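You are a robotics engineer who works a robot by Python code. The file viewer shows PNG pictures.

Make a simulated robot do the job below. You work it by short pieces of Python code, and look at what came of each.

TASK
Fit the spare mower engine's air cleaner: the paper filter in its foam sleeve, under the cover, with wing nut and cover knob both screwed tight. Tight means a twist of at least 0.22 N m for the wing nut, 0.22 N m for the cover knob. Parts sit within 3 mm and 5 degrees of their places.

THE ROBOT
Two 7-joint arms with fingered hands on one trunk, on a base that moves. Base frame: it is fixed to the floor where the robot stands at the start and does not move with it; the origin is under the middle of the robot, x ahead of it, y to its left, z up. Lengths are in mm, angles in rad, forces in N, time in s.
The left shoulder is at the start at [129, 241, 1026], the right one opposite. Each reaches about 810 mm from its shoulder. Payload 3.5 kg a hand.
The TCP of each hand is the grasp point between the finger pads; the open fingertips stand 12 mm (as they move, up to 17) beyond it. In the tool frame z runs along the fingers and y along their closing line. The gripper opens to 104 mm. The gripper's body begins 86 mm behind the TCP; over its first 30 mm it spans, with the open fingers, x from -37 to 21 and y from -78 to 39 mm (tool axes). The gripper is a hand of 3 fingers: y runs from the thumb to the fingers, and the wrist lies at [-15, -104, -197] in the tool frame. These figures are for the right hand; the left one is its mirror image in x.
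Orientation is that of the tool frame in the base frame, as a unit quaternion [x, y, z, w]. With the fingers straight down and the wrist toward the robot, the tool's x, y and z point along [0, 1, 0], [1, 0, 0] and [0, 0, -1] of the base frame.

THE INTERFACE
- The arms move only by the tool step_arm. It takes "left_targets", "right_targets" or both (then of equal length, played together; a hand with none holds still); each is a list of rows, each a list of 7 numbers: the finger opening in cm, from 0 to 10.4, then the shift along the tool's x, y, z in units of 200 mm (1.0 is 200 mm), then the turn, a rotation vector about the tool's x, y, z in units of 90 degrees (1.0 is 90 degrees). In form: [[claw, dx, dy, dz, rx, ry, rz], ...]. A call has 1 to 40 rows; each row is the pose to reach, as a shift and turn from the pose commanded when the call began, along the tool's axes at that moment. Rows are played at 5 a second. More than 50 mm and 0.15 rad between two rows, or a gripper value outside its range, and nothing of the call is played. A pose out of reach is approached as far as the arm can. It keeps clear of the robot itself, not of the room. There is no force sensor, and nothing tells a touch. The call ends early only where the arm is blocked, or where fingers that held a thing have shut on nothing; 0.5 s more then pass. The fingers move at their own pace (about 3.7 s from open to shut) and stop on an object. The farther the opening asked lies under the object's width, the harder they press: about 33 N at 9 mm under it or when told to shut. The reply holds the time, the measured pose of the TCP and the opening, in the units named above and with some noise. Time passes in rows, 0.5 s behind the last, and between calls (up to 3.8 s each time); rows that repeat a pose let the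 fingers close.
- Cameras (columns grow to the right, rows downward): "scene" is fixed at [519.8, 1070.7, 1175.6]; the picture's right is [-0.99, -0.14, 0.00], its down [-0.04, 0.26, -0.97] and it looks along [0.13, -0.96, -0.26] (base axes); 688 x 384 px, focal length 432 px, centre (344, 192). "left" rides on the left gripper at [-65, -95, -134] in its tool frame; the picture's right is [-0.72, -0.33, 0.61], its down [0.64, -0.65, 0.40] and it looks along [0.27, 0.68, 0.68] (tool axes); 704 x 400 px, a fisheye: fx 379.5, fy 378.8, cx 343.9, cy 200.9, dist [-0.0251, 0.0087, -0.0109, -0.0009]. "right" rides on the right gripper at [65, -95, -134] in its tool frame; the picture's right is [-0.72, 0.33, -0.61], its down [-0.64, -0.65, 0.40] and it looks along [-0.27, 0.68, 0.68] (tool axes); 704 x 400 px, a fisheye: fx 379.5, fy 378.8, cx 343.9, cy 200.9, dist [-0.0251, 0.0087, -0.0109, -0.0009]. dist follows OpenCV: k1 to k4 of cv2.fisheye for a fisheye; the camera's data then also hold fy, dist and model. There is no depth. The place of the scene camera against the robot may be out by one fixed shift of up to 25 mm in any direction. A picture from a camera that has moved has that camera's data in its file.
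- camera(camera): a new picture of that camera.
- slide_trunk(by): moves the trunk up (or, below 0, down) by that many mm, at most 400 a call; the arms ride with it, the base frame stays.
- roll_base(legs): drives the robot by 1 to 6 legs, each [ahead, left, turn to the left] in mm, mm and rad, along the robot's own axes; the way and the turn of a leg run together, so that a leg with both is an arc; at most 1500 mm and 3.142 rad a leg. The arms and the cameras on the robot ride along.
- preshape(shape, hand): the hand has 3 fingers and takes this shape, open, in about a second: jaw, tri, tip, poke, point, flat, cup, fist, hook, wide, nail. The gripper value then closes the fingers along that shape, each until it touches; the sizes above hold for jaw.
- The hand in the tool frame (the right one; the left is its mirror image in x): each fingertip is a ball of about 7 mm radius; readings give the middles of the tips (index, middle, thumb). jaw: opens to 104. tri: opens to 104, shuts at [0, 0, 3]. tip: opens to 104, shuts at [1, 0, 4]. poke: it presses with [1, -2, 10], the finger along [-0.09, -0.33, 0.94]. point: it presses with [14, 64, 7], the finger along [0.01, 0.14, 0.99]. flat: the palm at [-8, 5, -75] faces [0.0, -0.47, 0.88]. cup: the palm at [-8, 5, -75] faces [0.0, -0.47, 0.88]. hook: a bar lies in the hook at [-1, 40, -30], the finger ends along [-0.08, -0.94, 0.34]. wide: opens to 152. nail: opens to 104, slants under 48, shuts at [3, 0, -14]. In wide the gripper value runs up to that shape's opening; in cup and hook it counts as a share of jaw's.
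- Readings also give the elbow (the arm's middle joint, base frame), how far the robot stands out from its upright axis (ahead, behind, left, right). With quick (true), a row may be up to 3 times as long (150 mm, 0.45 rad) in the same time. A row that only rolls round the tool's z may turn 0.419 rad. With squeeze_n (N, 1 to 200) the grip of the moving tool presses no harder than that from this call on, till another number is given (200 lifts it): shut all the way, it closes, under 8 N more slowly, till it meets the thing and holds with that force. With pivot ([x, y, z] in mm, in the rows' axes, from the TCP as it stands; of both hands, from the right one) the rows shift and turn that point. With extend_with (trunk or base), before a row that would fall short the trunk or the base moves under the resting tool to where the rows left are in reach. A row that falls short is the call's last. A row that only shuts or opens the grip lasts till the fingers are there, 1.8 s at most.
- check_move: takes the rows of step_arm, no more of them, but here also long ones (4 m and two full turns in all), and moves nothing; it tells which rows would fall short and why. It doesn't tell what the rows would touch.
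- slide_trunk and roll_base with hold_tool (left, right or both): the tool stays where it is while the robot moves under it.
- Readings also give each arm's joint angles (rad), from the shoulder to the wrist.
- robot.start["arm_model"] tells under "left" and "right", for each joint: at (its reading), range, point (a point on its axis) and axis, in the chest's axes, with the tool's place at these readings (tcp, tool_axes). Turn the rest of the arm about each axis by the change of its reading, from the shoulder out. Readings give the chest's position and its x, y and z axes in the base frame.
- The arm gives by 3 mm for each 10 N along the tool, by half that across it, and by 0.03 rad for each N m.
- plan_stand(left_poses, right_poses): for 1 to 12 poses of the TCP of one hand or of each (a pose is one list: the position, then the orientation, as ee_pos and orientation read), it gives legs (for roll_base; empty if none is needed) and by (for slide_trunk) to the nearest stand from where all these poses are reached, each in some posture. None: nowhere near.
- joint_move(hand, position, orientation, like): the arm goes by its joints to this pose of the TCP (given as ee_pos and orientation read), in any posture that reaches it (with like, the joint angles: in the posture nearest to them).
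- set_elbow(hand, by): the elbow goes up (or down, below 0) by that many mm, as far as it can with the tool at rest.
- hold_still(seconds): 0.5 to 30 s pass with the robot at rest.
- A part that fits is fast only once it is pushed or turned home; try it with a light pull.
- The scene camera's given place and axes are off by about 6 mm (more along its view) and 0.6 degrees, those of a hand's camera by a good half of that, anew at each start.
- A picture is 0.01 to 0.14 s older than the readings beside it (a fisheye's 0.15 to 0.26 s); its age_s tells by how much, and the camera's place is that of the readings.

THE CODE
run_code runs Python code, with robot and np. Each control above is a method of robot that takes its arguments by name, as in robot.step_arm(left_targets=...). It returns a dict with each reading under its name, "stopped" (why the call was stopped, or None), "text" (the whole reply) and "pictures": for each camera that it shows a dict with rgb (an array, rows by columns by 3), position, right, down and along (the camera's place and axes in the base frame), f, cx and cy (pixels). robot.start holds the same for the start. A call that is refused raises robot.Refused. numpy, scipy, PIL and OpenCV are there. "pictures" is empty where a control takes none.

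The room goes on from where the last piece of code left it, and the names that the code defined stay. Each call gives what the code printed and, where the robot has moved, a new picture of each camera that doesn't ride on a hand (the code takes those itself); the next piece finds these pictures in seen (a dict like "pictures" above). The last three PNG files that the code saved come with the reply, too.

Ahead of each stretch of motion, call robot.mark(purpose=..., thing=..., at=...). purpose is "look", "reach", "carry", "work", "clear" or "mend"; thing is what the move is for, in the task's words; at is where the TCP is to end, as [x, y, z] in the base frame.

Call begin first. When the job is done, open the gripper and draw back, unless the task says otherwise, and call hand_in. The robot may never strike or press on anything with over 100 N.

Request:
begin()

```text
The code runs in /workdir/runs/start0.
time_s: 0.0
left_ee_pos: [355.6, 449.9, 1157.5]
left_orientation: [0.707, 0.708, 0.0, 0.001]
left_width: 103.7
left_shape: jaw
left_fingertips: [[-6.1, 58.4, 3.0], [11.0, 59.0, 3.9], [-0.6, -58.4, 2.2]]
left_joint angles: [0.572, 1.78, 0.853, 1.754, 1.869, -1.977, 0.372]
left_elbow: [129.1, 530.2, 1109.7]
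right_ee_pos: [509.2, -34.8, 1149.2]
right_orientation: [0.707, 0.707, 0.0, 0.0]
right_width: 103.4
right_shape: jaw
right_fingertips: [[5.3, 57.6, 3.0], [-10.4, 58.8, 4.5], [0.1, -58.8, 1.6]]
right_joint angles: [2.403, 0.215, -1.091, 1.506, 1.405, -2.011, 1.223]
right_elbow: [382.0, -283.0, 1187.4]
trunk travel left (down, up): [-127.0, 628.0]
robot x, y, heading: [3.1, -1.2, 0.003]
stands out: [585.0, 240.0, 595.0, 351.0]
chest position: [109.9, -0.6, 1033.1]
chest axes: [[0.9519, 0.0, -0.3064], [0.0, 1.0, 0.0], [0.3064, 0.0, 0.9519]]
at 0 s; pictures: scene
```

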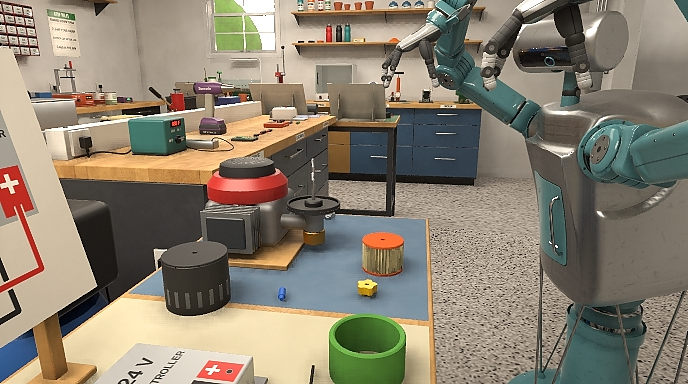

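```python
from PIL import Image
import json
print({k:v for k,v in robot.start.items() if k not in('pictures',)})
P={}
for c in ['scene','left','right']:
    r=robot.camera(camera=c)
    p=r['pictures'][c];P[c]=p
    print(c,{k:v for k,v in p.items() if k!='rgb'})
    im=Image.fromarray(p['rgb']); im.resize((im.width*2,im.height*2),Image.LANCZOS).save(c+'.png')
```

```text
{'stopped': None, 'text': 'time_s: 0.0\nleft_ee_pos: [355.6, 449.9, 1157.5]\nleft_orientation: [0.707, 0.708, 0.0, 0.001]\nleft_width: 103.7\nleft_shape: jaw\nleft_fingertips: [[-6.1, 58.4, 3.0], [11.0, 59.0, 3.9], [-0.6, -58.4, 2.2]]\nleft_joint angles: [0.572, 1.78, 0.853, 1.754, 1.869, -1.977, 0.372]\nleft_elbow: [129.1, 530.2, 1109.7]\nright_ee_pos: [509.2, -34.8, 1149.2]\nright_orientation: [0.707, 0.707, 0.0, 0.0]\nright_width: 103.4\nright_shape: jaw\nright_fingertips: [[5.3, 57.6, 3.0], [-10.4, 58.8, 4.5], [0.1, -58.8, 1.6]]\nright_joint angles: [2.403, 0.215, -1.091, 1.506, 1.405, -2.011, 1.223]\nright_elbow: [382.0, -283.0, 1187.4]\ntrunk travel left (down, up): [-127.0, 628.0]\nrobot x, y, heading: [3.1, -1.2, 0.003]\nstands out: [585.0, 240.0, 595.0, 351.0]\nchest position: [109.9, -0.6, 1033.1]\nchest axes: [[0.9519, 0.0, -0.3064], [0.0, 1.0, 0.0], [0.3064, 0.0, 0.9519]]', 'time_s': 0.0, 'left_ee_pos': [355.6, 449.9, 1157.5], 'left_orientation': [0.707, 0.708, 0.0, 0.001], 'left_width': 103.7, 'left_shape': 'jaw', 'left_fingertips': [[-6.1, 58.4, 3.0], [11.0, 59.0, 3.9], [-0.6, -58.4, 2.2]], 'left_joint angles': [0.572, 1.78, 0.853, 1.754, 1.869, -1.977, 0.372], 'left_elbow': [129.1, 530.2, 1109.7], 'right_ee_pos': [509.2, -34.8, 1149.2], 'right_orientation': [0.707, 0.707, 0.0, 0.0], 'right_width': 103.4, 'right_shape': 'jaw', 'right_fingertips': [[5.3, 57.6, 3.0], [-10.4, 58.8, 4.5], [0.1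, -58.8, 1.6]], 'right_joint angles': [2.403, 0.215, -1.091, 1.506, 1.405, -2.011, 1.223], 'right_elbow': [382.0, -283.0, 1187.4], 'trunk travel left (down, up)': [-127.0, 628.0], 'robot x, y, heading': [3.1, -1.2, 0.003], 'stands out': [585.0, 240.0, 595.0, 351.0], 'chest position': [109.9, -0.6, 1033.1], 'chest axes': [[0.9519, 0.0, -0.3064], [0.0, 1.0, 0.0], [0.3064, 0.0, 0.9519]], 'arm_model': {'left': {'at': [0.57317, 1.78024, 0.85399, 1.75475, 1.86855, -1.97676, 0.37088], 'range': [[-1.15192, 2.96706], [-0.40143, 2.56563], [-2.56563, 2.56563], [0.03491, 2.51327], [-2.86234, 2.86234], [-2.00713, 2.00713], [-3.00197, 3.00197]], 'point': [[20.0, 173.5, 0.0], [20.0, 240.5, 0.0], [9.8, 329.0, 15.8], [-9.6, 531.0, 80.7], [3.2, 528.2, 173.4], [35.4, 465.1, 349.0], [80.4, 465.1, 317.3]], 'axis': [[0.0, -1.0, 0.0], [0.8402, 0.0, 0.5422], [0.1128, -0.9781, -0.1747], [0.9819, 0.1366, -0.1312], [-0.1703, 0.333, -0.9274], [-0.2088, -0.932, -0.2963], [-0.8175, 0.0, 0.5759]], 'slides': [False, False, False, False, False, False, False], 'tcp': [195.2, 450.0, 193.2], 'tool_axes': [[0.0, 1.0, 0.0], [0.9519, 0.0, 0.3063], [0.3063, 0.0, -0.9519]]}, 'right': {'at': [2.40297, 0.21433, -1.09153, 1.50587, 1.40482, -2.0101, 1.22382], 'range': [[-1.15192, 2.96706], [-0.40143, 2.56563], [-2.56563, 2.56563], [0.03491, 2.51327], [-2.86234, 2.86234], [-2.00713, 2.00713], [-3.00197, 3.00197]], 'point': [[20.0, -173.5, 0.0], [20.0, -240.5, 0.0], [79.5, -259.8, 65.4], [212.3, -279.8, 230.8], [216.3, -211.6, 294.9], [184.0, -50.4, 388.8], [229.0, -50.4, 357.1]], 'axis': [[0.0, -1.0, 0.0], [0.7394, 0.0, -0.6733], [0.6579, -0.2127, 0.7225], [-0.7221, -0.4505, 0.5249], [-0.1707, 0.8514, 0.4959], [0.5419, -0.3392, 0.769], [0.8174, -0.0001, -0.5761]], 'slides': [False, False, False, False, False, False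, False], 'tcp': [343.8, -35.4, 233.0], 'tool_axes': [[-0.0004, 1.0, -0.0007], [0.952, 0.0006, 0.3061], [0.3061, -0.0006, -0.952]]}}}
scene {'position': array([ 519.8, 1070.7, 1175.6]), 'right': array([-0.9906, -0.1369,  0.    ]), 'down': array([-0.0353,  0.2554, -0.9662]), 'along': array([ 0.1323, -0.9571, -0.2578]), 'f': 432.1, 'cx': 344.0, 'cy': 192.0, 'age_s': 0.038}
left {'position': array([ 261.3,  385.2, 1290.8]), 'right': array([-0.3263, -0.7185, -0.6143]), 'down': array([-0.6519,  0.6416, -0.4042]), 'along': array([ 0.6845,  0.2685, -0.6777]), 'f': 379.5, 'cx': 343.9, 'cy': 200.9, 'fy': 378.8, 'dist': array([-0.0251,  0.0087, -0.0109, -0.0009]), 'model': 'fisheye', 'age_s': 0.216}
right {'position': array([ 413.3,   30. , 1282.5]), 'right': array([ 0.328 , -0.7172,  0.6149]), 'down': array([-0.6509, -0.6433, -0.4031]), 'along': array([ 0.6847, -0.268 , -0.6778]), 'f': 379.5, 'cx': 343.9, 'cy': 200.9, 'fy': 378.8, 'dist': array([-0.0251,  0.0087, -0.0109, -0.0009]), 'model': 'fisheye', 'age_s': 0.221}
at 0 s; pictures: scene.png, left.png, right.png
```

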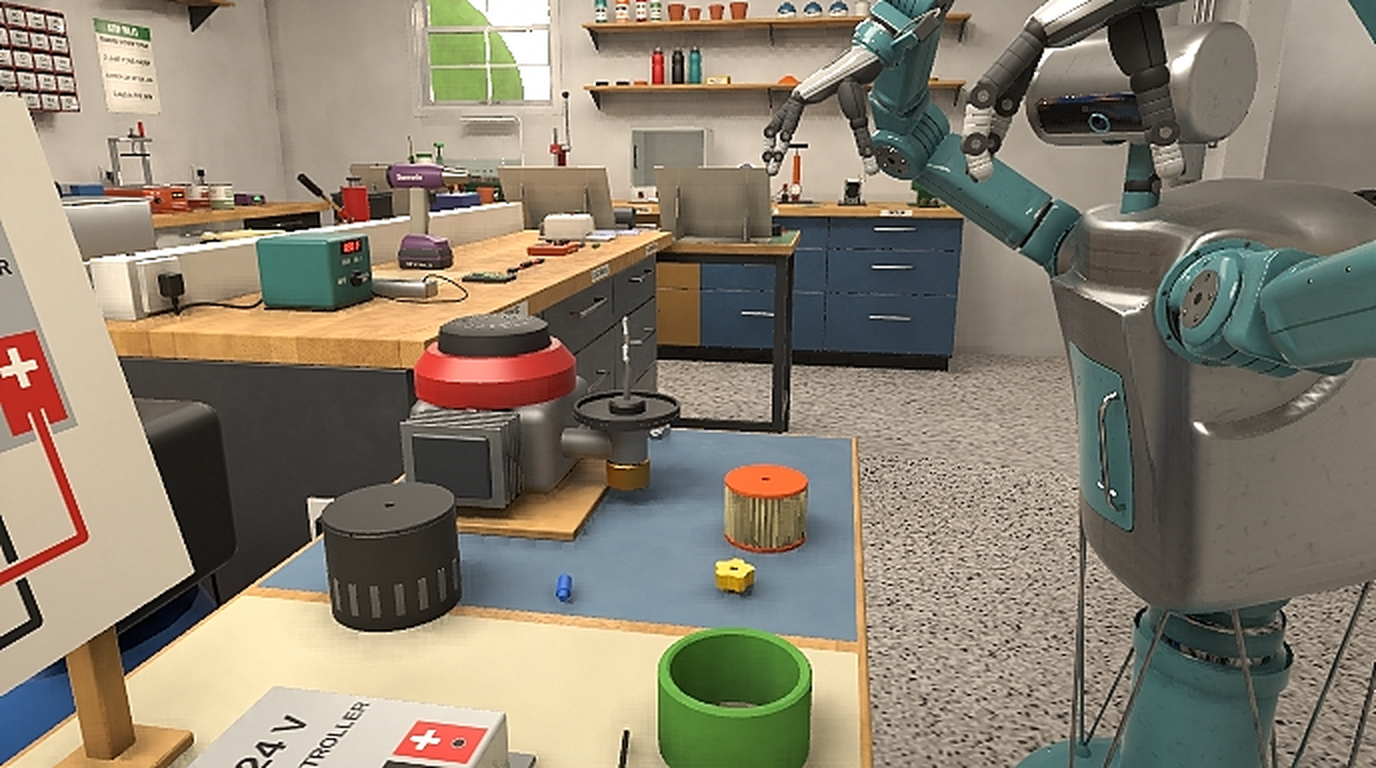

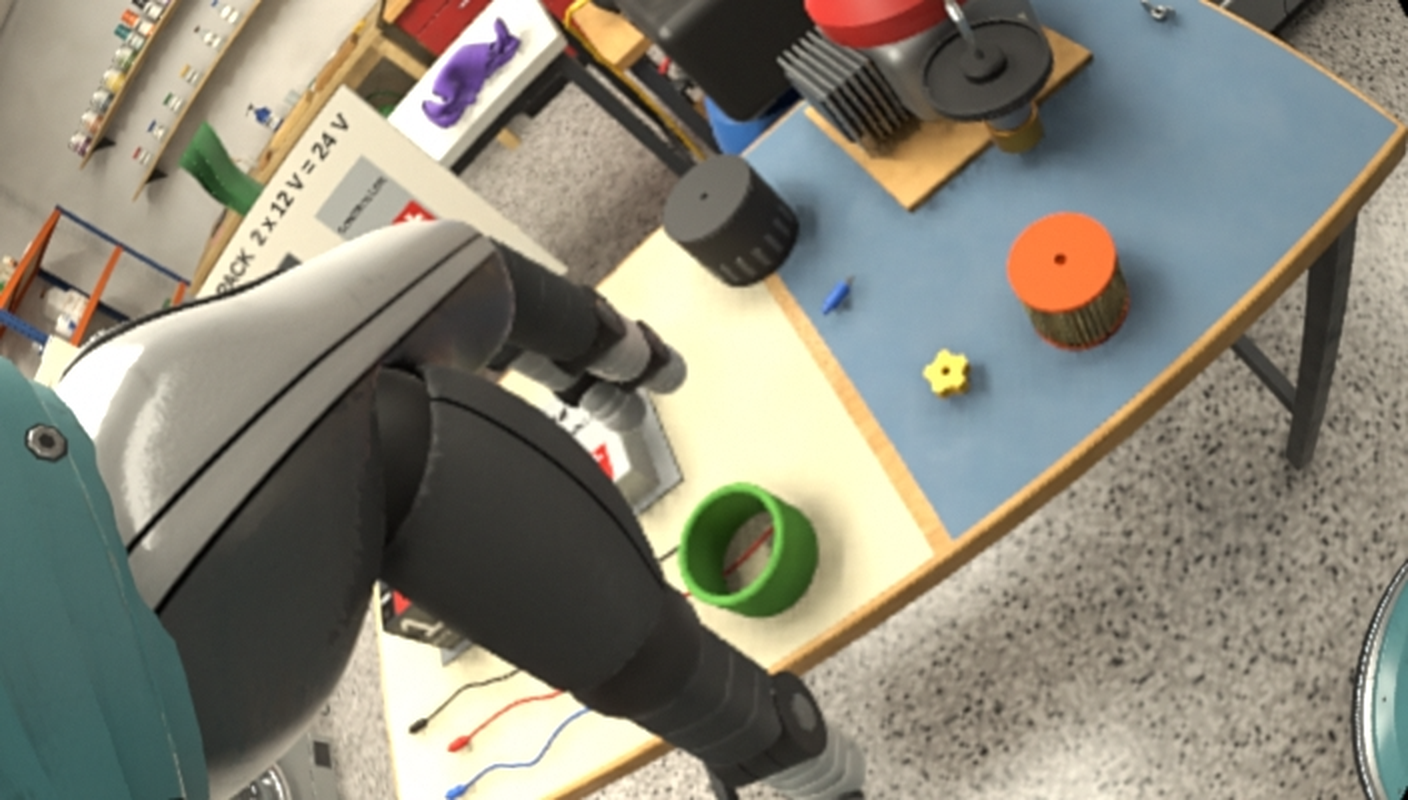

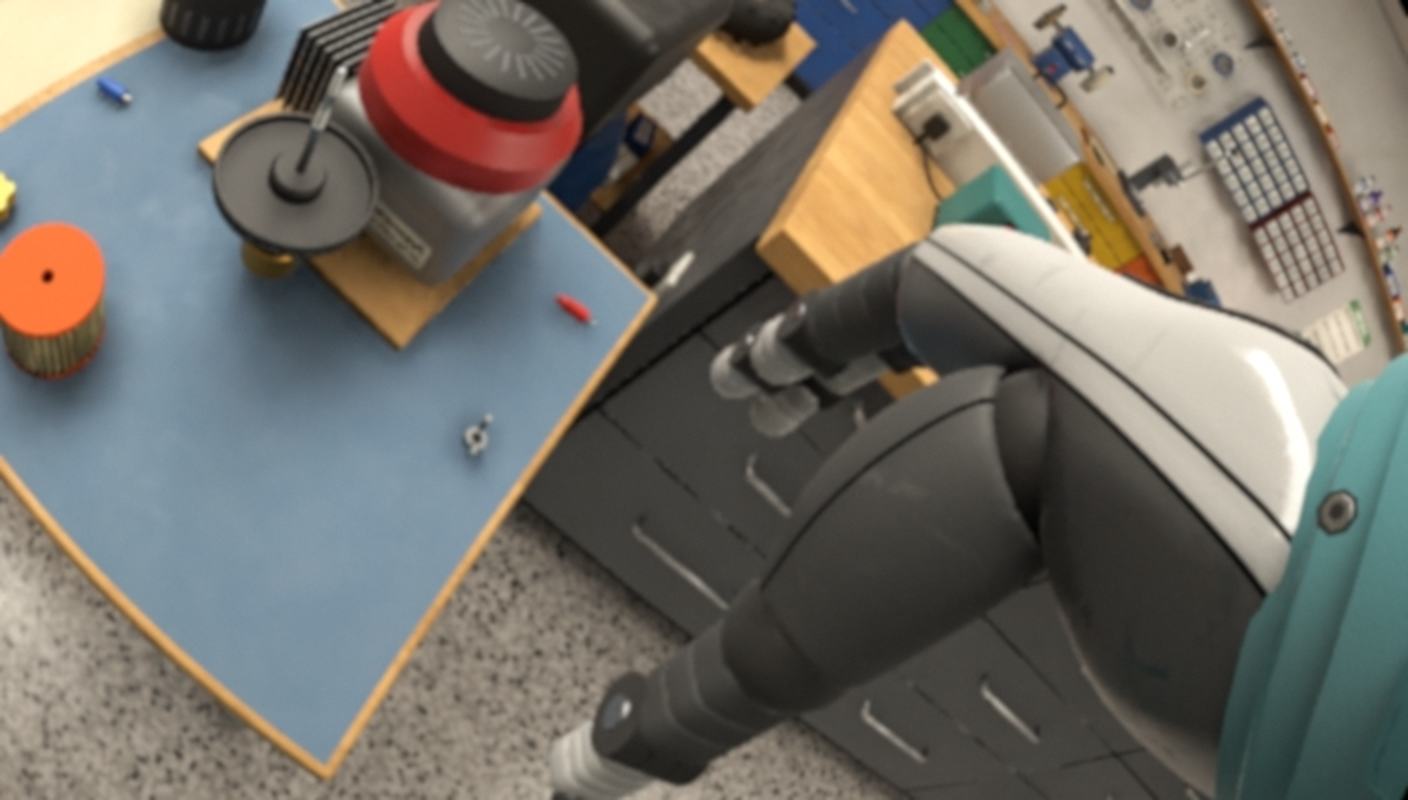

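```python
import cv2
from scipy.spatial.transform import Rotation as Rot
from scipy.optimize import least_squares
from PIL import ImageDraw
np.set_printoptions(precision=3,suppress=True,linewidth=160)
def camR(p): return np.array([p['right'],p['down'],p['along']],float).T
def ray(p,u,v):
    if p.get('model')=='fisheye':
        K=np.array([[p['f'],0,p['cx']],[0,p['fy'],p['cy']],[0,0,1.]])
        x=(u-p['cx'])/p['f'];y=(v-p['cy'])/p['fy'];td=np.hypot(x,y);t=td;k=p['dist']
        for i in range(20): t=td/(1+k[0]*t**2+k[1]*t**4+k[2]*t**6+k[3]*t**8)
        d=np.array([x/td*np.sin(t),y/td*np.sin(t),np.cos(t)])
    else: d=np.array([(u-p['cx'])/p['f'],(v-p['cy'])/p['f'],1])
    d=camR(p)@d;return np.array(p['position'],float),d/np.linalg.norm(d)
def proj(p,X):
    X=np.atleast_2d(np.array(X,float));c=(X-np.array(p['position']))@camR(p)
    if p.get('model')=='fisheye':
        r=np.hypot(c[:,0],c[:,1]);t=np.arctan2(r,c[:,2]);k=p['dist']
        td=t*(1+k[0]*t**2+k[1]*t**4+k[2]*t**6+k[3]*t**8)
        return np.c_[p['cx']+p['f']*td*c[:,0]/r,p['cy']+p['fy']*td*c[:,1]/r]
    return np.c_[p['cx']+p['f']*c[:,0]/c[:,2],p['cy']+p['f']*c[:,1]/c[:,2]]
def atz(p,u,v,z):
    o,d=ray(p,u,v);return o+d*(z-o[2])/d[2]
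def tri(*obs):
    A=np.zeros((3,3));b=np.zeros(3);L=[]
    for p,u,v in obs:
        o,d=ray(p,u,v);M=np.eye(3)-np.outer(d,d);A+=M;b+=M@o;L.append((o,M))
    X=np.linalg.solve(A,b);return X,[round(float(np.linalg.norm(M@(X-o))),1) for o,M in L]
def crop(p,box,s,name,pts=None,grid=True,gamma=1):
    a=p['rgb']
    if gamma!=1: a=(255*(a/255.)**gamma).astype(np.uint8)
    im=Image.fromarray(a).crop(box);im=im.resize((im.width*s,im.height*s),Image.BICUBIC);d=ImageDraw.Draw(im)
    if grid:
        st=10 if box[2]-box[0]<200 else 20 if box[2]-box[0]<400 else 50
        for u in range((box[0]//st+1)*st,box[2],st):
            x=(u-box[0])*s;d.line([x,0,x,8],fill='cyan');d.text((x+2,8),str(u),fill='cyan')
        for v in range((box[1]//st+1)*st,box[3],st):
            y=(v-box[1])*s;d.line([0,y,8,y],fill='cyan');d.text((10,y-4),str(v),fill='cyan')
    if pts is not None:
        for q in pts:
            x=(q[0]-box[0])*s;y=(q[1]-box[1])*s;d.ellipse([x-1,y-1,x+1,y+1],fill='magenta')
    im.save(name)
crop(P['scene'],(260,145,420,305),7,'a.png')
crop(P['left'],(440,0,610,210),6,'b.png')
crop(P['right'],(0,20,260,240),5,'c.png')
```

```text
at 0 s; pictures: a.png, b.png, c.png
```

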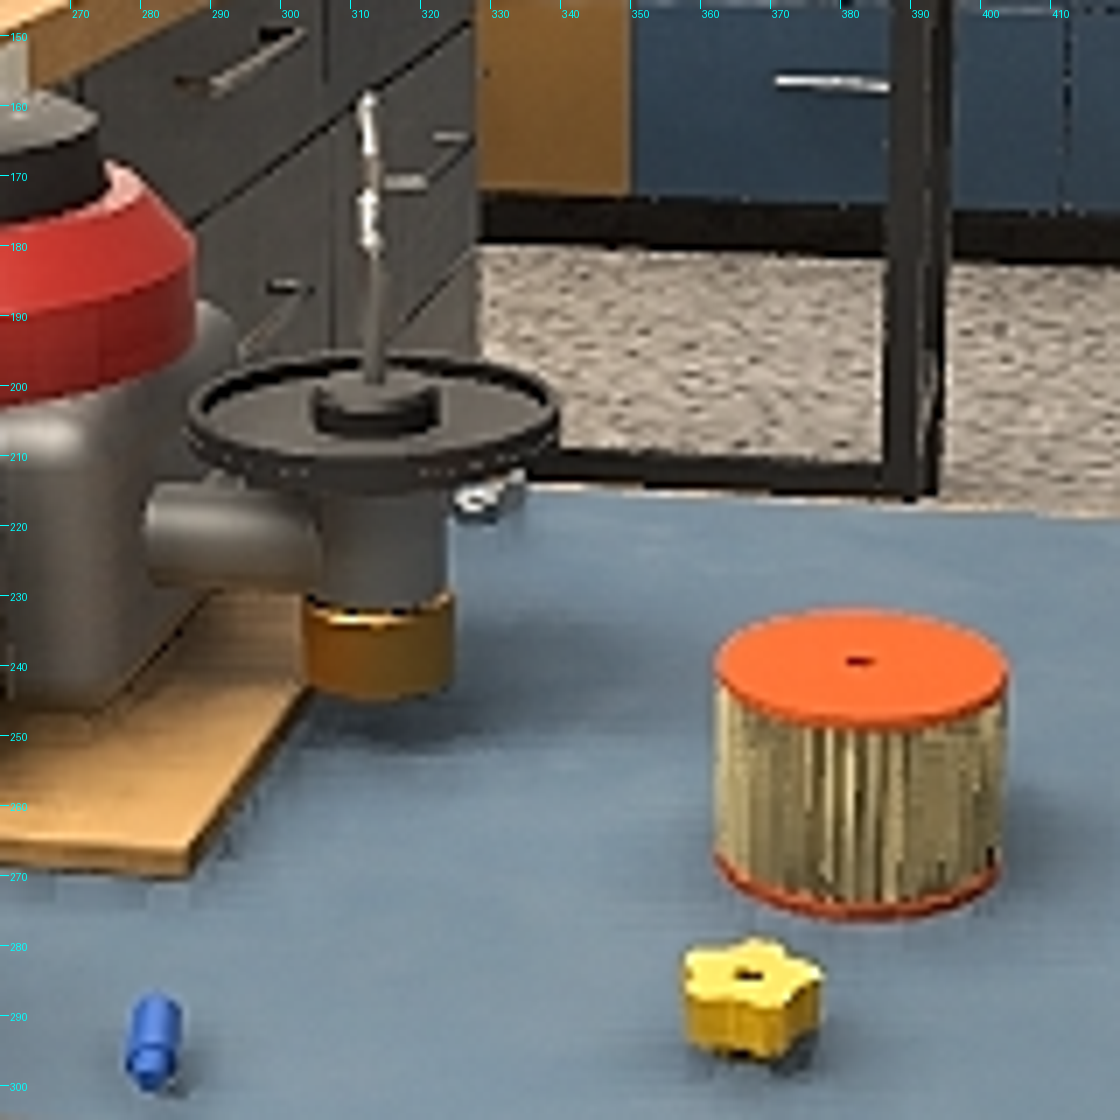

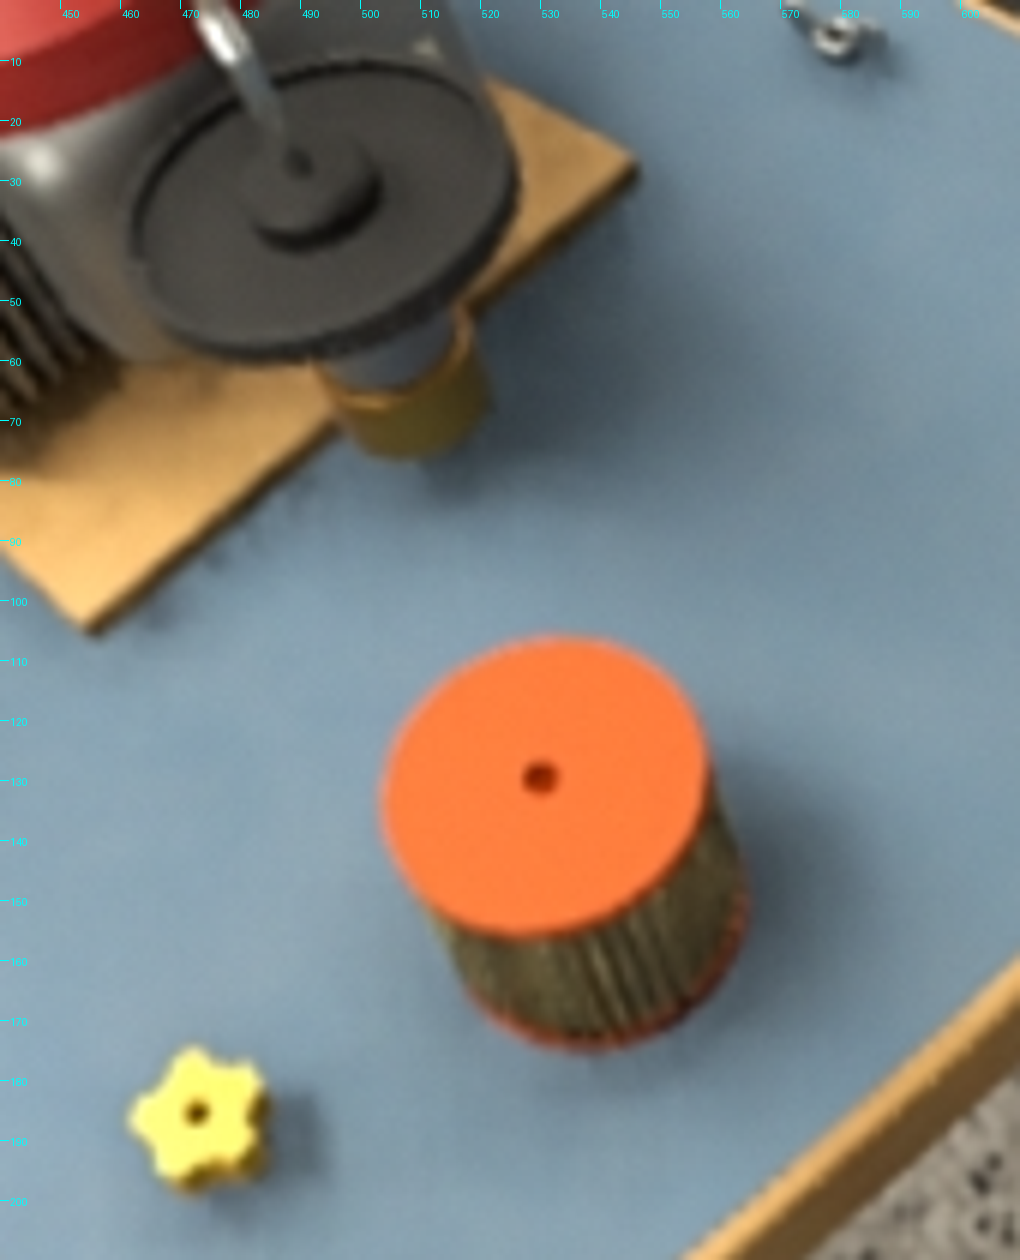

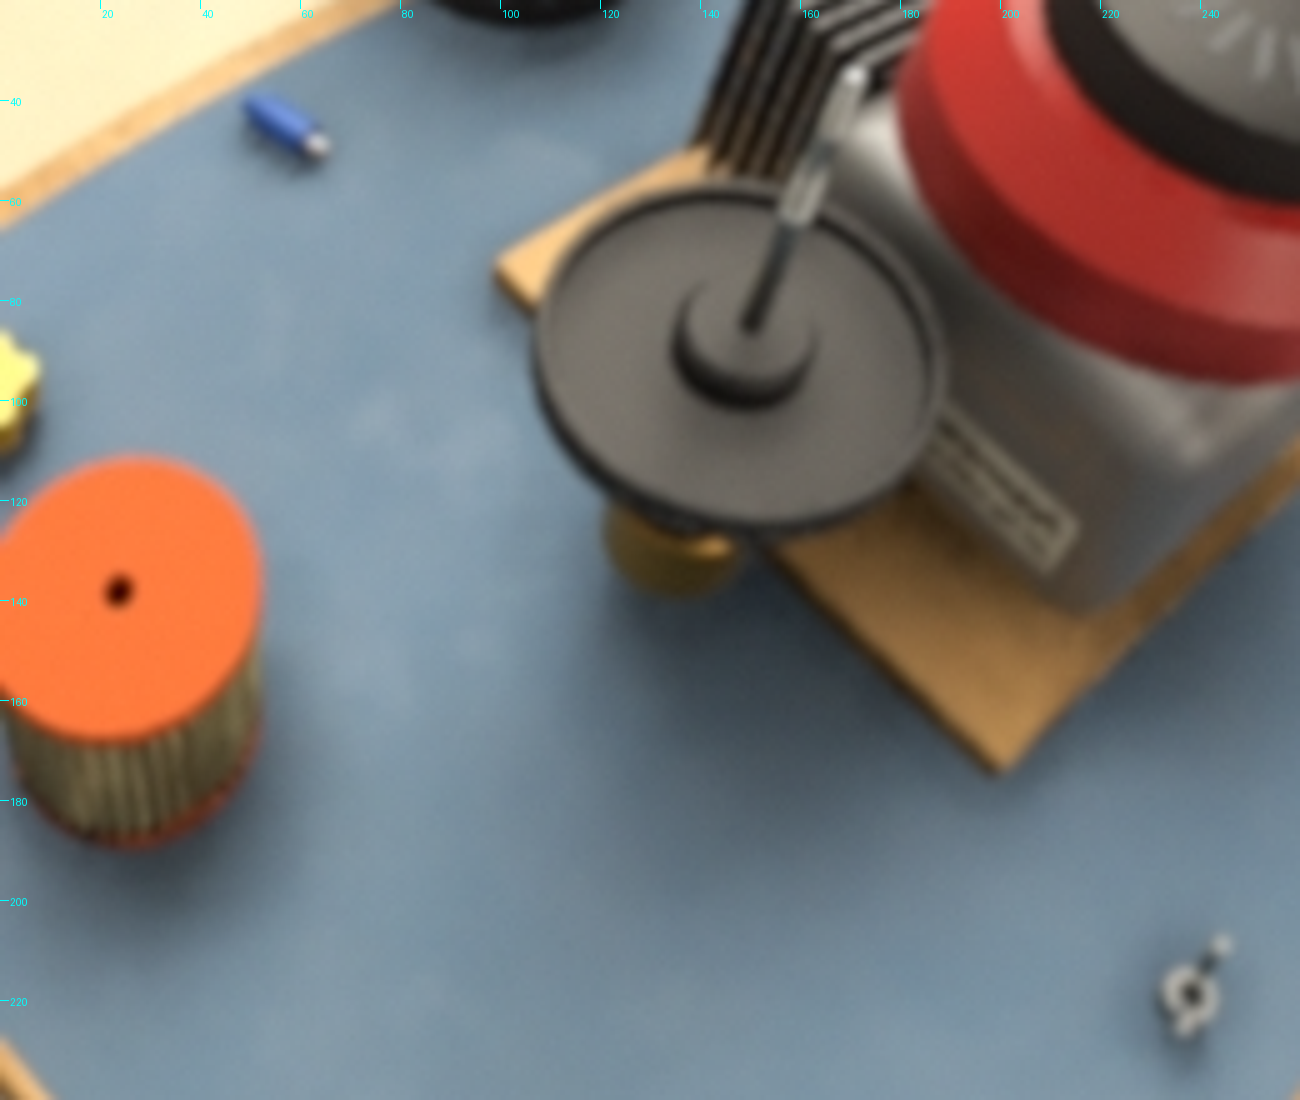

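```python
S,L,Rr=P['scene'],P['left'],P['right']
F={'filt':[(S,382.6,239.4),(L,530.1,129.5),(Rr,23.8,138.1)],
'knob':[(S,366.9,284.2),(L,472.8,185.4)],
'studbase':[(S,313.6,200.4),(L,490,27.3),(Rr,150.2,85.2)],
'studtop':[(S,312.6,158.3),(Rr,171,34.5)],
'nut':[(S,328,216.2),(L,579.3,5.7),(Rr,238.3,218.6)],
'woodA':[(S,286.7,266),(L,455,103.5),(Rr,99,73)],
'woodB':[(L,545.7,26.3),(Rr,200.5,172.5)],
'tabcorner':[(S,428.5,219),(L,703,64),(Rr,163.5,390)],
'cover':[(S,194.5,252.5),(L,352,98.3)]}
for k,o in F.items():
    print(k,tri(*o))
    if len(o)==3: print('    LR',tri(*o[1:]),'SL',tri(*o[:2]),'SR',tri(o[0],o[2]))
crop(P['scene'],(140,225,430,384),5,'a.png')
crop(P['left'],(310,60,450,320),5,'b.png')
crop(P['right'],(218,198,258,238),20,'c.png')
```

```text
filt (array([556.102, 264.49 , 863.549]), [2.1, 2.2, 2.1])
    LR (array([559.046, 265.112, 859.692]), [0.8, 0.8]) SL (array([554.625, 267.322, 865.763]), [1.0, 1.0]) SR (array([555.428, 262.313, 863.624]), [1.4, 1.4])
knob (array([576.294, 378.327, 823.796]), [1.9, 1.9])
studbase (array([709.276, 186.334, 915.791]), [0.6, 1.8, 1.5])
    LR (array([711.119, 186.424, 914.073]), [1.5, 1.5]) SL (array([708.643, 188.271, 917.155]), [0.6, 0.6]) SR (array([708.666, 185.086, 915.479]), [0.4, 0.4])
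studtop (array([ 707.889,  185.206, 1006.972]), [2.2, 2.2])
nut (array([714.685, -18.873, 812.672]), [0.9, 2.1, 1.5])
    LR (array([718.224, -20.431, 808.384]), [1.1, 1.1]) SL (array([713.326, -15.046, 814.648]), [0.3, 0.3]) SR (array([714.141, -20.279, 812.741]), [0.1, 0.1])
woodA (array([740.429, 303.359, 812.303]), [0.5, 1.1, 1.4])
    LR (array([740.979, 303.607, 811.299]), [1.2, 1.2]) SL (array([740.451, 304.173, 813.252]), [0.1, 0.1]) SR (array([740.15 , 302.669, 811.998]), [0.8, 0.8])
woodB (array([734.814,  67.068, 810.608]), [0.9, 0.9])
tabcorner (array([449.774, -58.946, 804.275]), [4.2, 3.8, 2.6])
    LR (array([452.917, -61.492, 799.484]), [1.8, 1.8]) SL (array([448.296, -50.602, 808.599]), [2.6, 2.6]) SR (array([448.145, -61.069, 803.915]), [2.7, 2.7])
cover (array([859.982, 436.764, 889.179]), [1.5, 1.5])
at 0 s; pictures: a.png, b.png, c.png
```

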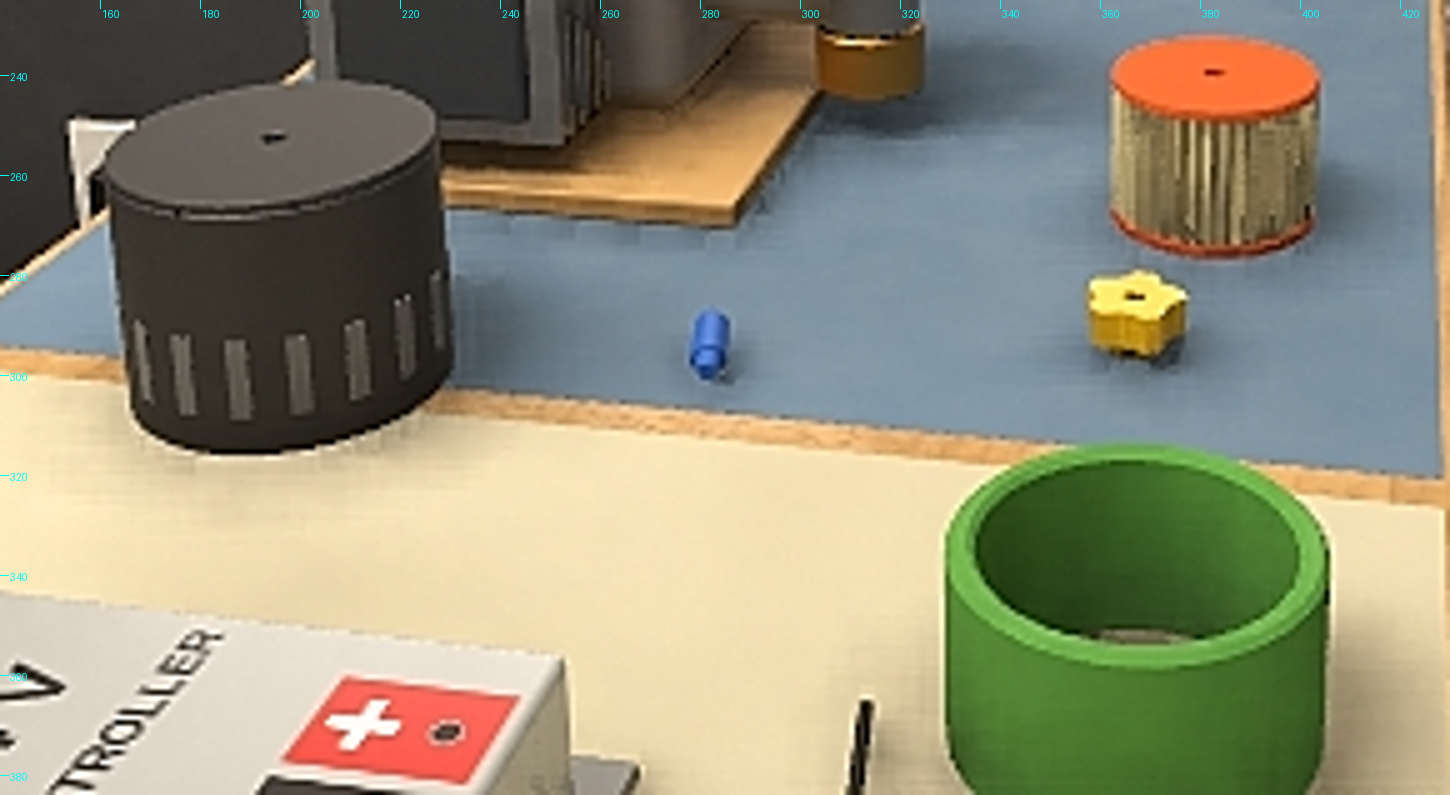

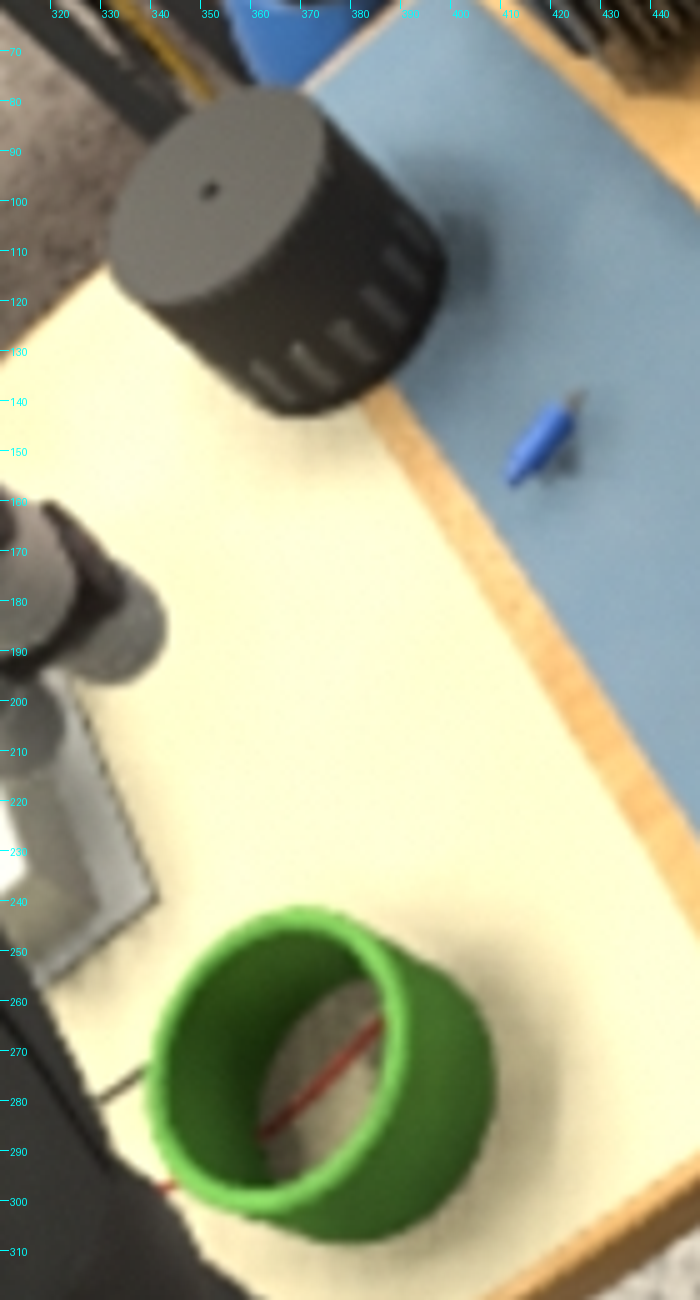

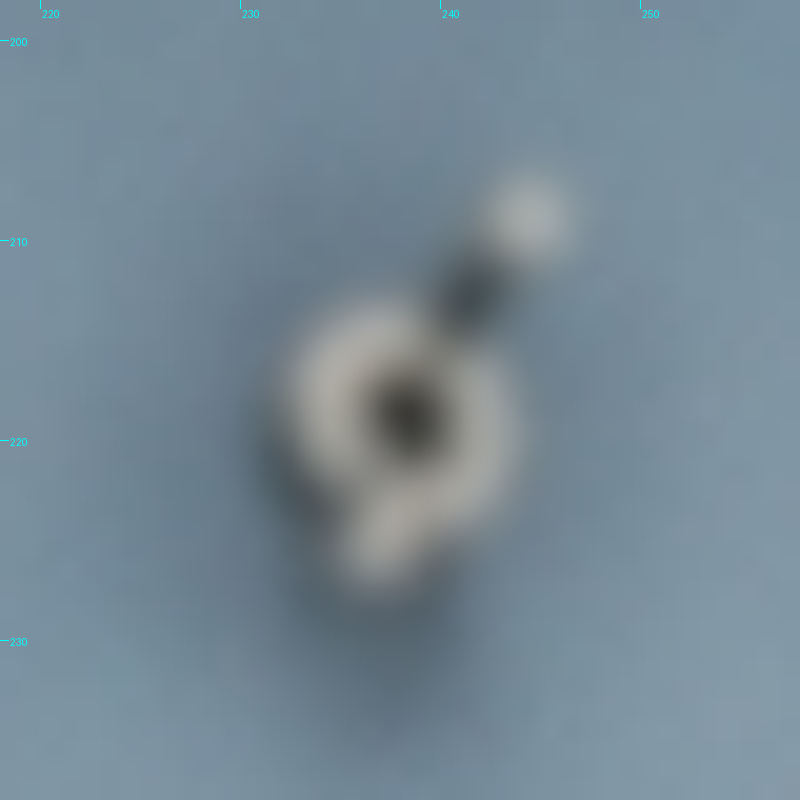

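```python
from scipy.ndimage import map_coordinates, gaussian_filter
def circ(c,r,n=72,a0=0,a1=360,R=None):
    a=np.radians(np.linspace(a0,a1,n,endpoint=False));v=np.c_[r*np.cos(a),r*np.sin(a),0*a]
    if R is not None: v=v@R.T
    return np.array(c,float)+v
def fitc(p,pts,z):
    X=np.array([atz(p,u,v,z) for u,v in pts])[:,:2]
    A=np.c_[2*X,np.ones(len(X))];s=np.linalg.lstsq(A,(X**2).sum(1),rcond=None)[0]
    r=np.sqrt(s[2]+s[0]**2+s[1]**2);return s[:2],round(r,2),round(np.std(np.linalg.norm(X-s[:2],axis=1)),2)
def cv(pts,o,s): return [(o[0]+x/s,o[1]+y/s) for x,y in pts]
slS=cv([(945,552),(1140,443),(1330,552),(1140,668),(1000,478),(1280,482),(1000,632),(1290,628)],(140,225),5)
slL=cv([(148,1085),(300,906),(408,1015),(255,1218),(190,972),(365,1150),(170,1175),(380,940)],(310,60),5)
slSi=cv([(973,550),(1140,461),(1301,550),(1140,646)],(140,225),5)
for z in (855,860,865): print('sleeve',z,fitc(S,slS,z),fitc(S,slSi,z),fitc(L,slL,z))
cS=cv([(104,166),(310,80),(438,122),(230,209),(180,100),(370,185)],(140,225),5)
cL=cv([(110,245),(270,86),(329,150),(175,305),(160,137),(280,248)],(310,60),5)
for z in (880,885,890): print('cover',z,fitc(S,cS,z),fitc(L,cL,z))
fS=cv([(715,663),(860,610),(1008,664),(860,722)],(260,145),7)
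fL=cv([(380,800),(560,634),(709,770),(520,936),(440,680),(660,870)],(440,0),6)
fR=cv([(140,455),(262,575),(110,740),(0,540),(0,690),(215,690)],(0,20),5)
for z in (860,863): print('filter',z,fitc(S,fS,z),fitc(L,fL,z),fitc(Rr,fR,z))
bS=cv([(188,410),(375,353),(561,410),(375,467)],(260,145),7)
bR=cv([(535,340),(720,182),(946,370),(760,528)],(0,20),5)
for z in (908,912): print('base',z,fitc(S,bS,z),fitc(Rr,bR,z))
print('boss',fitc(Rr,cv([(685,325),(750,270),(818,330),(750,385)],(0,20),5),915))
def zon(p,u,v,xy):
    o,d=ray(p,u,v);t=np.dot(np.array(xy)-o[:2],d[:2])/np.dot(d[:2],d[:2]);return o+t*d
for v in (158.3,167,172,181,200.4): print(v,zon(S,313,v,(709,186)))
print('boss bottom',zon(S,314,207.5,(706,204)),'boss top',zon(S,314,203,(706,204)))
print('filter bottom',zon(S,382.7,276.3,(554,304)),'cover bottom',zon(S,190,315.5,(837,481)),'knob',zon(S,367,296.5,(576,392)))
print('knob r',[np.linalg.norm(atz(L,u,v,824)-atz(L,472.8,185.4,824)) for u,v in cv([(128,1118),(192,1045),(258,1066),(170,1185)],(440,0),6)])
print('wings',atz(Rr,244.5,208.8,820),atz(Rr,237,225.3,820),atz(Rr,238.3,218.7,812))
```

```text
sleeve 855 (array([556.829, 580.548]), np.float64(49.62), np.float64(0.7)) (array([557.179, 580.818]), np.float64(41.69), np.float64(0.48)) (array([561.543, 579.175]), np.float64(47.56), np.float64(0.66))
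sleeve 860 (array([556.251, 588.192]), np.float64(48.85), np.float64(0.69)) (array([556.596, 588.458]), np.float64(41.04), np.float64(0.47)) (array([558.098, 576.949]), np.float64(47.02), np.float64(0.66))
sleeve 865 (array([555.674, 595.837]), np.float64(48.07), np.float64(0.68)) (array([556.013, 596.099]), np.float64(40.39), np.float64(0.46)) (array([554.654, 574.724]), np.float64(46.47), np.float64(0.65))
cover 880 (array([871.98 , 415.024]), np.float64(56.83), np.float64(1.59)) (array([868.698, 436.309]), np.float64(53.85), np.float64(1.89))
cover 885 (array([866.023, 426.115]), np.float64(55.87), np.float64(1.56)) (array([861.305, 435.687]), np.float64(53.19), np.float64(1.86))
cover 890 (array([860.066, 437.205]), np.float64(54.9), np.float64(1.53)) (array([853.912, 435.064]), np.float64(52.54), np.float64(1.84))
filter 860 (array([553.451, 255.922]), np.float64(42.97), np.float64(1.07)) (array([559.576, 265.487]), np.float64(40.77), np.float64(0.62)) (array([557.785, 264.373]), np.float64(40.35), np.float64(0.24))
filter 863 (array([553.131, 263.667]), np.float64(42.56), np.float64(1.06)) (array([557.499, 266.32 ]), np.float64(40.49), np.float64(0.62)) (array([556.759, 262.708]), np.float64(40.06), np.float64(0.24))
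base 908 (array([710.239, 179.245]), np.float64(60.74), np.float64(2.38)) (array([708.67 , 185.188]), np.float64(56.75), np.float64(0.15))
base 912 (array([707.392, 192.57 ]), np.float64(59.83), np.float64(2.34)) (array([705.515, 183.531]), np.float64(56.15), np.float64(0.15))
boss (array([708.703, 184.986]), np.float64(18.61), np.float64(0.45))
158.3 [ 708.369  185.865 1008.691]
167 [708.708 185.938 989.922]
172 [708.904 185.979 979.046]
181 [709.26  186.056 959.301]
200.4 [710.042 186.224 915.993]
boss bottom [704.408 203.661 905.391] boss top [704.233 203.624 915.414]
filter bottom [550.4   303.856 803.409] cover bottom [850.837 488.873 803.681] knob [573.23  391.782 805.936]
knob r [np.float64(18.70112225011371), np.float64(19.17647317580375), np.float64(19.09882183867927), np.float64(19.842175005028203)]
wings [729.756 -18.4   820.   ] [699.346 -23.641 820.   ] [714.544 -20.45  812.   ]
at 0 s; pictures: none, as the robot has not moved
```

```python
eS=[(220,164),(247,157.5),(274,162),(247,168.5)]
eR=[(218,12),(288,33),(262,51),(232,37),(280,10)]
for z in (990,1000,1010): print('top',z,fitc(S,eS,z),fitc(Rr,eR,z))
eR=[(180,40),(190,65),(215,86),(250,96),(275,89)]
for z in (915,925,935): print('shroud low',z,fitc(Rr,eR,z))
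print(zon(S,288,178,(770,186)),zon(S,288,190,(770,186)),zon(S,279,170,(790,186)))
print('table edge',atz(L,475,272,802),atz(L,703,62,802),atz(L,330,368,802))
print('leg foot',atz(L,650,233,0))
print('chest front',zon(S,530,150,(230,0)),zon(S,545,260,(200,0)),'base front',atz(S,510,382,250),atz(L,678,360,250))
def Ryaw(a):
    # fingers down; tool y at angle a (deg) from base x
    a=np.radians(a);y=np.array([np.cos(a),np.sin(a),0]);z=np.array([0,0,-1.]);return np.c_[np.cross(y,z),y,z]
def pose(p,a): return list(map(float,p))+list(map(float,Rot.from_matrix(Ryaw(a)).as_quat()))
r=robot.plan_stand(left_poses=[pose([560,579,840],-40),pose([859,436,870],-40),pose([576,378,815],-40)]+[pose([709,186,1000],a) for a in (60,0,-60,-120,-150)],right_poses=[pose([715,-19,810],90),pose([557,264,845],60)]+[pose([709,186,970],a) for a in (140,90,0,-60)])
print(r['text'])
for i in range(3):
    r=robot.camera(camera='left');print(r['text'], r['pictures']['left']['position'],r['pictures']['left']['along'])
```

```text
top 990 (array([864.061, 158.827]), np.float64(62.14), np.float64(3.14)) (array([857.594, 153.781]), np.float64(61.56), np.float64(4.49))
top 1000 (array([845.513, 207.958]), np.float64(58.79), np.float64(2.97)) (array([842.404, 149.549]), np.float64(59.45), np.float64(4.34))
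top 1010 (array([826.964, 257.089]), np.float64(55.44), np.float64(2.81)) (array([827.215, 145.317]), np.float64(57.35), np.float64(4.19))
shroud low 915 (array([869.079, 156.171]), np.float64(89.61), np.float64(0.05))
shroud low 925 (array([856.677, 152.738]), np.float64(87.17), np.float64(0.05))
shroud low 935 (array([844.275, 149.305]), np.float64(84.73), np.float64(0.05))
[764.646 184.521 963.793] [765.504 184.753 936.976] [784.111 184.244 980.846]
table edge [477.869 451.412 802.   ] [455.665 -62.593 802.   ] [485.477 732.996 802.   ]
leg foot [503.398 -17.714   0.   ]
chest front [ 221.453    2.387 1007.391] [159.724  13.721 733.82 ] base front [ 162.142 -146.063  250.   ] [135.966 204.481 250.   ]
legs: [[300.0, 225.0, 0.0]]
by: 300.0
taken [ 261.3  385.2 1290.8] [ 0.684  0.269 -0.678]
taken [ 261.3  385.2 1290.8] [ 0.684  0.269 -0.678]
taken [ 261.3  385.2 1290.8] [ 0.684  0.269 -0.678]
at 0 s; pictures: scene
```

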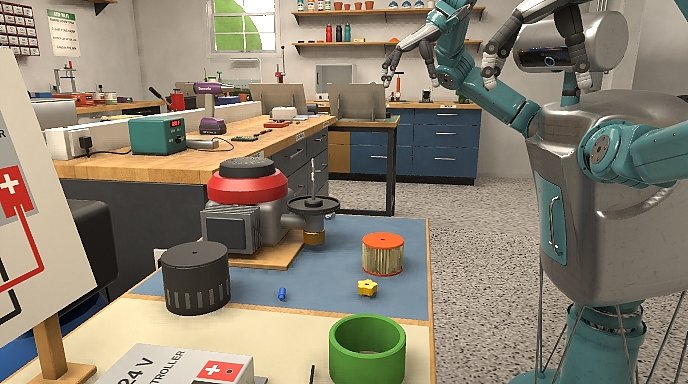

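```python
AM=robot.start['arm_model']
def rodr(a,t):
    K=np.array([[0,-a[2],a[1]],[a[2],0,-a[0]],[-a[1],a[0],0]]);return np.eye(3)+np.sin(t)*K+(1-np.cos(t))*K@K
MM={h:dict(at=np.array(m['at']),rng=np.array(m['range']),pt=np.array(m['point']),ax=np.array(m['axis'])/np.linalg.norm(m['axis'],axis=1)[:,None],tcp=np.array(m['tcp']),R=np.array(m['tool_axes']).T) for h,m in AM.items()}
def fk(h,q):
    m=MM[h];R=np.eye(3);t=np.zeros(3);pts=[];axs=[]
    for i in range(7):
        pts.append(R@m['pt'][i]+t);axs.append(R@m['ax'][i])
        Ri=rodr(m['ax'][i],q[i]-m['at'][i]);t=t+R@(m['pt'][i]-Ri@m['pt'][i]);R=R@Ri
    return R@m['tcp']+t,R@m['R'],np.array(pts),np.array(axs)
def ik(h,p,R,q0,ch,it=60,mar=0.05):
    cp,cR=ch;p=cR.T@(np.array(p)-cp);R=cR.T@R;q=np.array(q0,float);rg=MM[h]['rng'];lo=rg[:,0]+mar;hi=rg[:,1]-mar
    for k in range(it):
        t,Rc,pts,axs=fk(h,q);e=np.r_[(p-t)/300,Rot.from_matrix(R@Rc.T).as_rotvec()]
        if np.linalg.norm(e)<2e-3: return q,True
        J=np.r_[np.cross(axs,t-pts).T/300,axs.T];w=np.ones(7)
        for _ in range(2):
            Jw=J*w;dq=Jw.T@np.linalg.solve(Jw@Jw.T+2e-3*np.eye(6),e)
            w=w*~(((q<=lo)&(dq<0))|((q>=hi)&(dq>0)))
        dq*=min(1,0.4/(np.abs(dq).max()+1e-9));q=np.clip(q+dq,lo,hi)
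    return q,False
def yawrange(h,p,ch,a0):
    for q0 in ([0.9,0.8,-0.5,1.3,1.0,-0.5,0.3],MM['right']['at'],MM['left']['at']):
        q,ok=ik(h,p,Ryaw(a0),q0,ch,150)
        if ok:break
    if not ok: return None
    out=[]
    for s in (-1,1):
        a=a0;qq=q
        while abs(a-a0)<300:
            q2,ok=ik(h,p,Ryaw(a+s*10),qq,ch)
            if not ok:break
            a+=s*10;qq=q2
        out.append(a)
    return out
for cx,cz,tilt in ((360,1033,.31),(310,1150,.15),(260,1200,0),(260,1270,0),(260,1333,0),(300,1270,0),(300,1333,0)):
  for cy in (200,):
    ch=(np.array([cx,cy,cz]),Rot.from_euler('y',tilt).as_matrix())
    print(cx,cy,cz,'studL',yawrange('left',[709,186,1000],ch,-30),'studR',yawrange('right',[709,186,970],ch,30),'nut',yawrange('right',[715,-19,815],ch,0),'cover',yawrange('left',[859,436,870],ch,0),'sleeve',yawrange('left',[560,579,840],ch,0),'filtL',yawrange('left',[557,264,845],ch,-30),'knob',yawrange('left',[576,378,815],ch,-30))
```

```text
360 200 1033 studL [-180, 100] studR [-110, 220] nut None cover [-140, 140] sleeve None filtL None knob None
310 200 1150 studL [-200, 100] studR [-110, 230] nut [-90, 220] cover [-100, 120] sleeve None filtL None knob None
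260 200 1200 studL [-160, 90] studR [-110, 170] nut [-100, 190] cover [-70, 80] sleeve [-130, 100] filtL [-270, 50] knob [-260, 80]
260 200 1270 studL [-150, 90] studR [-40, 160] nut [-140, 130] cover [-50, 70] sleeve [-220, 150] filtL [-270, 70] knob [-260, 100]
260 200 1333 studL [-140, 40] studR [-50, 150] nut [-110, 100] cover [-40, 50] sleeve [-300, 250] filtL [-260, 90] knob [-250, 120]
300 200 1270 studL [-210, 90] studR [-90, 230] nut [-120, 200] cover [-80, 90] sleeve [-240, 140] filtL [-300, 70] knob [-290, 100]
300 200 1333 studL [-180, 40] studR [-50, 210] nut [-150, 140] cover [-60, 80] sleeve [-300, 270] filtL [-290, 90] knob [-280, 120]
at 0 s; pictures: none, as the robot has not moved
```

```python
print('sign top',tri((S,11,47),(L,173,43)),'sign low',tri((S,97,286),(L,283,135)))
robot.mark(purpose='reach',thing='paper filter',at=[509,-35,1149])
st=robot.slide_trunk(by=230,hold_tool='both');print(st['text'])
```

```text
sign top (array([ 981.522,  591.629, 1200.748]), [8.9, 8.9]) sign low (array([918.651, 594.505, 903.521]), [1.6, 1.6])
time_s: 4.1
left_ee_pos: [354.7, 450.1, 1154.3]
left_orientation: [0.707, 0.708, 0.0, 0.001]
left_width: 103.7
left_shape: jaw
left_fingertips: [[-6.1, 58.4, 3.0], [11.0, 59.0, 3.9], [-0.6, -58.4, 2.2]]
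left_joint angles: [0.204, 1.051, 0.686, 2.201, 1.251, -1.897, 0.274]
left_elbow: [89.1, 510.4, 1130.2]
right_ee_pos: [509.7, -36.2, 1148.2]
right_orientation: [0.707, 0.707, 0.0, -0.001]
right_width: 103.5
right_shape: jaw
right_fingertips: [[5.3, 57.6, 3.0], [-10.4, 58.8, 4.5], [0.1, -58.8, 1.6]]
right_joint angles: [1.777, 0.354, -1.431, 1.778, 1.079, -1.616, 1.375]
right_elbow: [342.2, -319.1, 1298.2]
trunk travel left (down, up): [-357.0, 398.0]
robot x, y, heading: [3.1, -1.2, 0.003]
stands out: [585.0, 240.0, 580.0, 376.0]
chest position: [32.6, -0.4, 1262.8]
chest axes: [[0.9962, 0.0, -0.087], [0.0, 1.0, 0.0], [0.087, 0.0, 0.9962]]
at 4 s; pictures: scene
```

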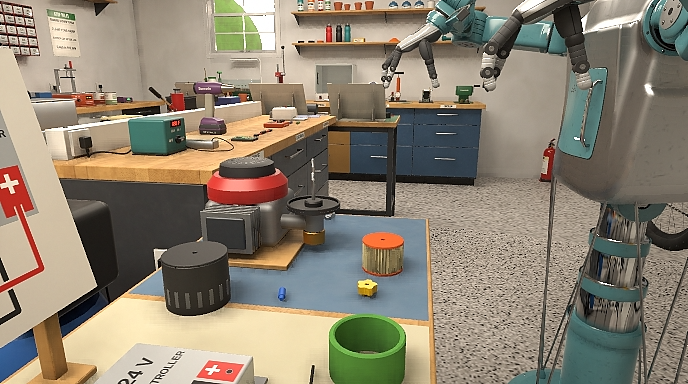

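```python
robot.mark(purpose='reach',thing='paper filter',at=[770,164,1148])
st=robot.roll_base(legs=[[260,200,0]]);print(st['text'])
V=[]
def snap(c,tag=''):
    p=robot.camera(camera=c)['pictures'][c];p=dict(p);p['cam']=c;p['tag']=tag;p['st']={k:v for k,v in st.items() if k not in('pictures','text')};p['i']=len(V);V.append(p);print('V',p['i'],c,tag);return p
def show(p,name,s=2,**k): crop(p,(0,0,p['rgb'].shape[1],p['rgb'].shape[0]),s,name,**k)
for c in ('scene','left','right'):
    p=dict(P[c]);p['cam']=c;p['tag']='start';p['st']=robot.start;p['i']=len(V);V.append(p)
show(snap('left','stand'),'a.png');show(snap('right','stand'),'b.png')
```

```text
time_s: 6.6
left_ee_pos: [615.2, 643.1, 1156.8]
left_orientation: [0.706, 0.708, 0.0, 0.001]
left_width: 103.7
left_shape: jaw
left_fingertips: [[-6.1, 58.4, 3.0], [11.0, 59.0, 3.9], [-0.6, -58.4, 2.2]]
left_joint angles: [0.204, 1.052, 0.686, 2.201, 1.253, -1.899, 0.276]
left_elbow: [347.4, 702.3, 1128.9]
right_ee_pos: [770.9, 156.0, 1148.6]
right_orientation: [0.707, 0.708, 0.0, 0.0]
right_width: 103.5
right_shape: jaw
right_fingertips: [[5.3, 57.6, 3.0], [-10.4, 58.8, 4.5], [0.1, -58.8, 1.6]]
right_joint angles: [1.777, 0.356, -1.431, 1.78, 1.08, -1.616, 1.375]
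right_elbow: [605.2, -126.4, 1298.3]
trunk travel left (down, up): [-356.0, 398.0]
robot x, y, heading: [265.2, 189.8, 0.003]
stands out: [585.0, 240.0, 581.0, 376.0]
chest position: [292.5, 192.8, 1262.1]
chest axes: [[0.9962, 0.0015, -0.0871], [-0.0015, 1.0, -0.0002], [0.0871, 0.0003, 0.9962]]
V 3 left stand
V 4 right stand
at 7 s; pictures: scene, a.png, b.png
```

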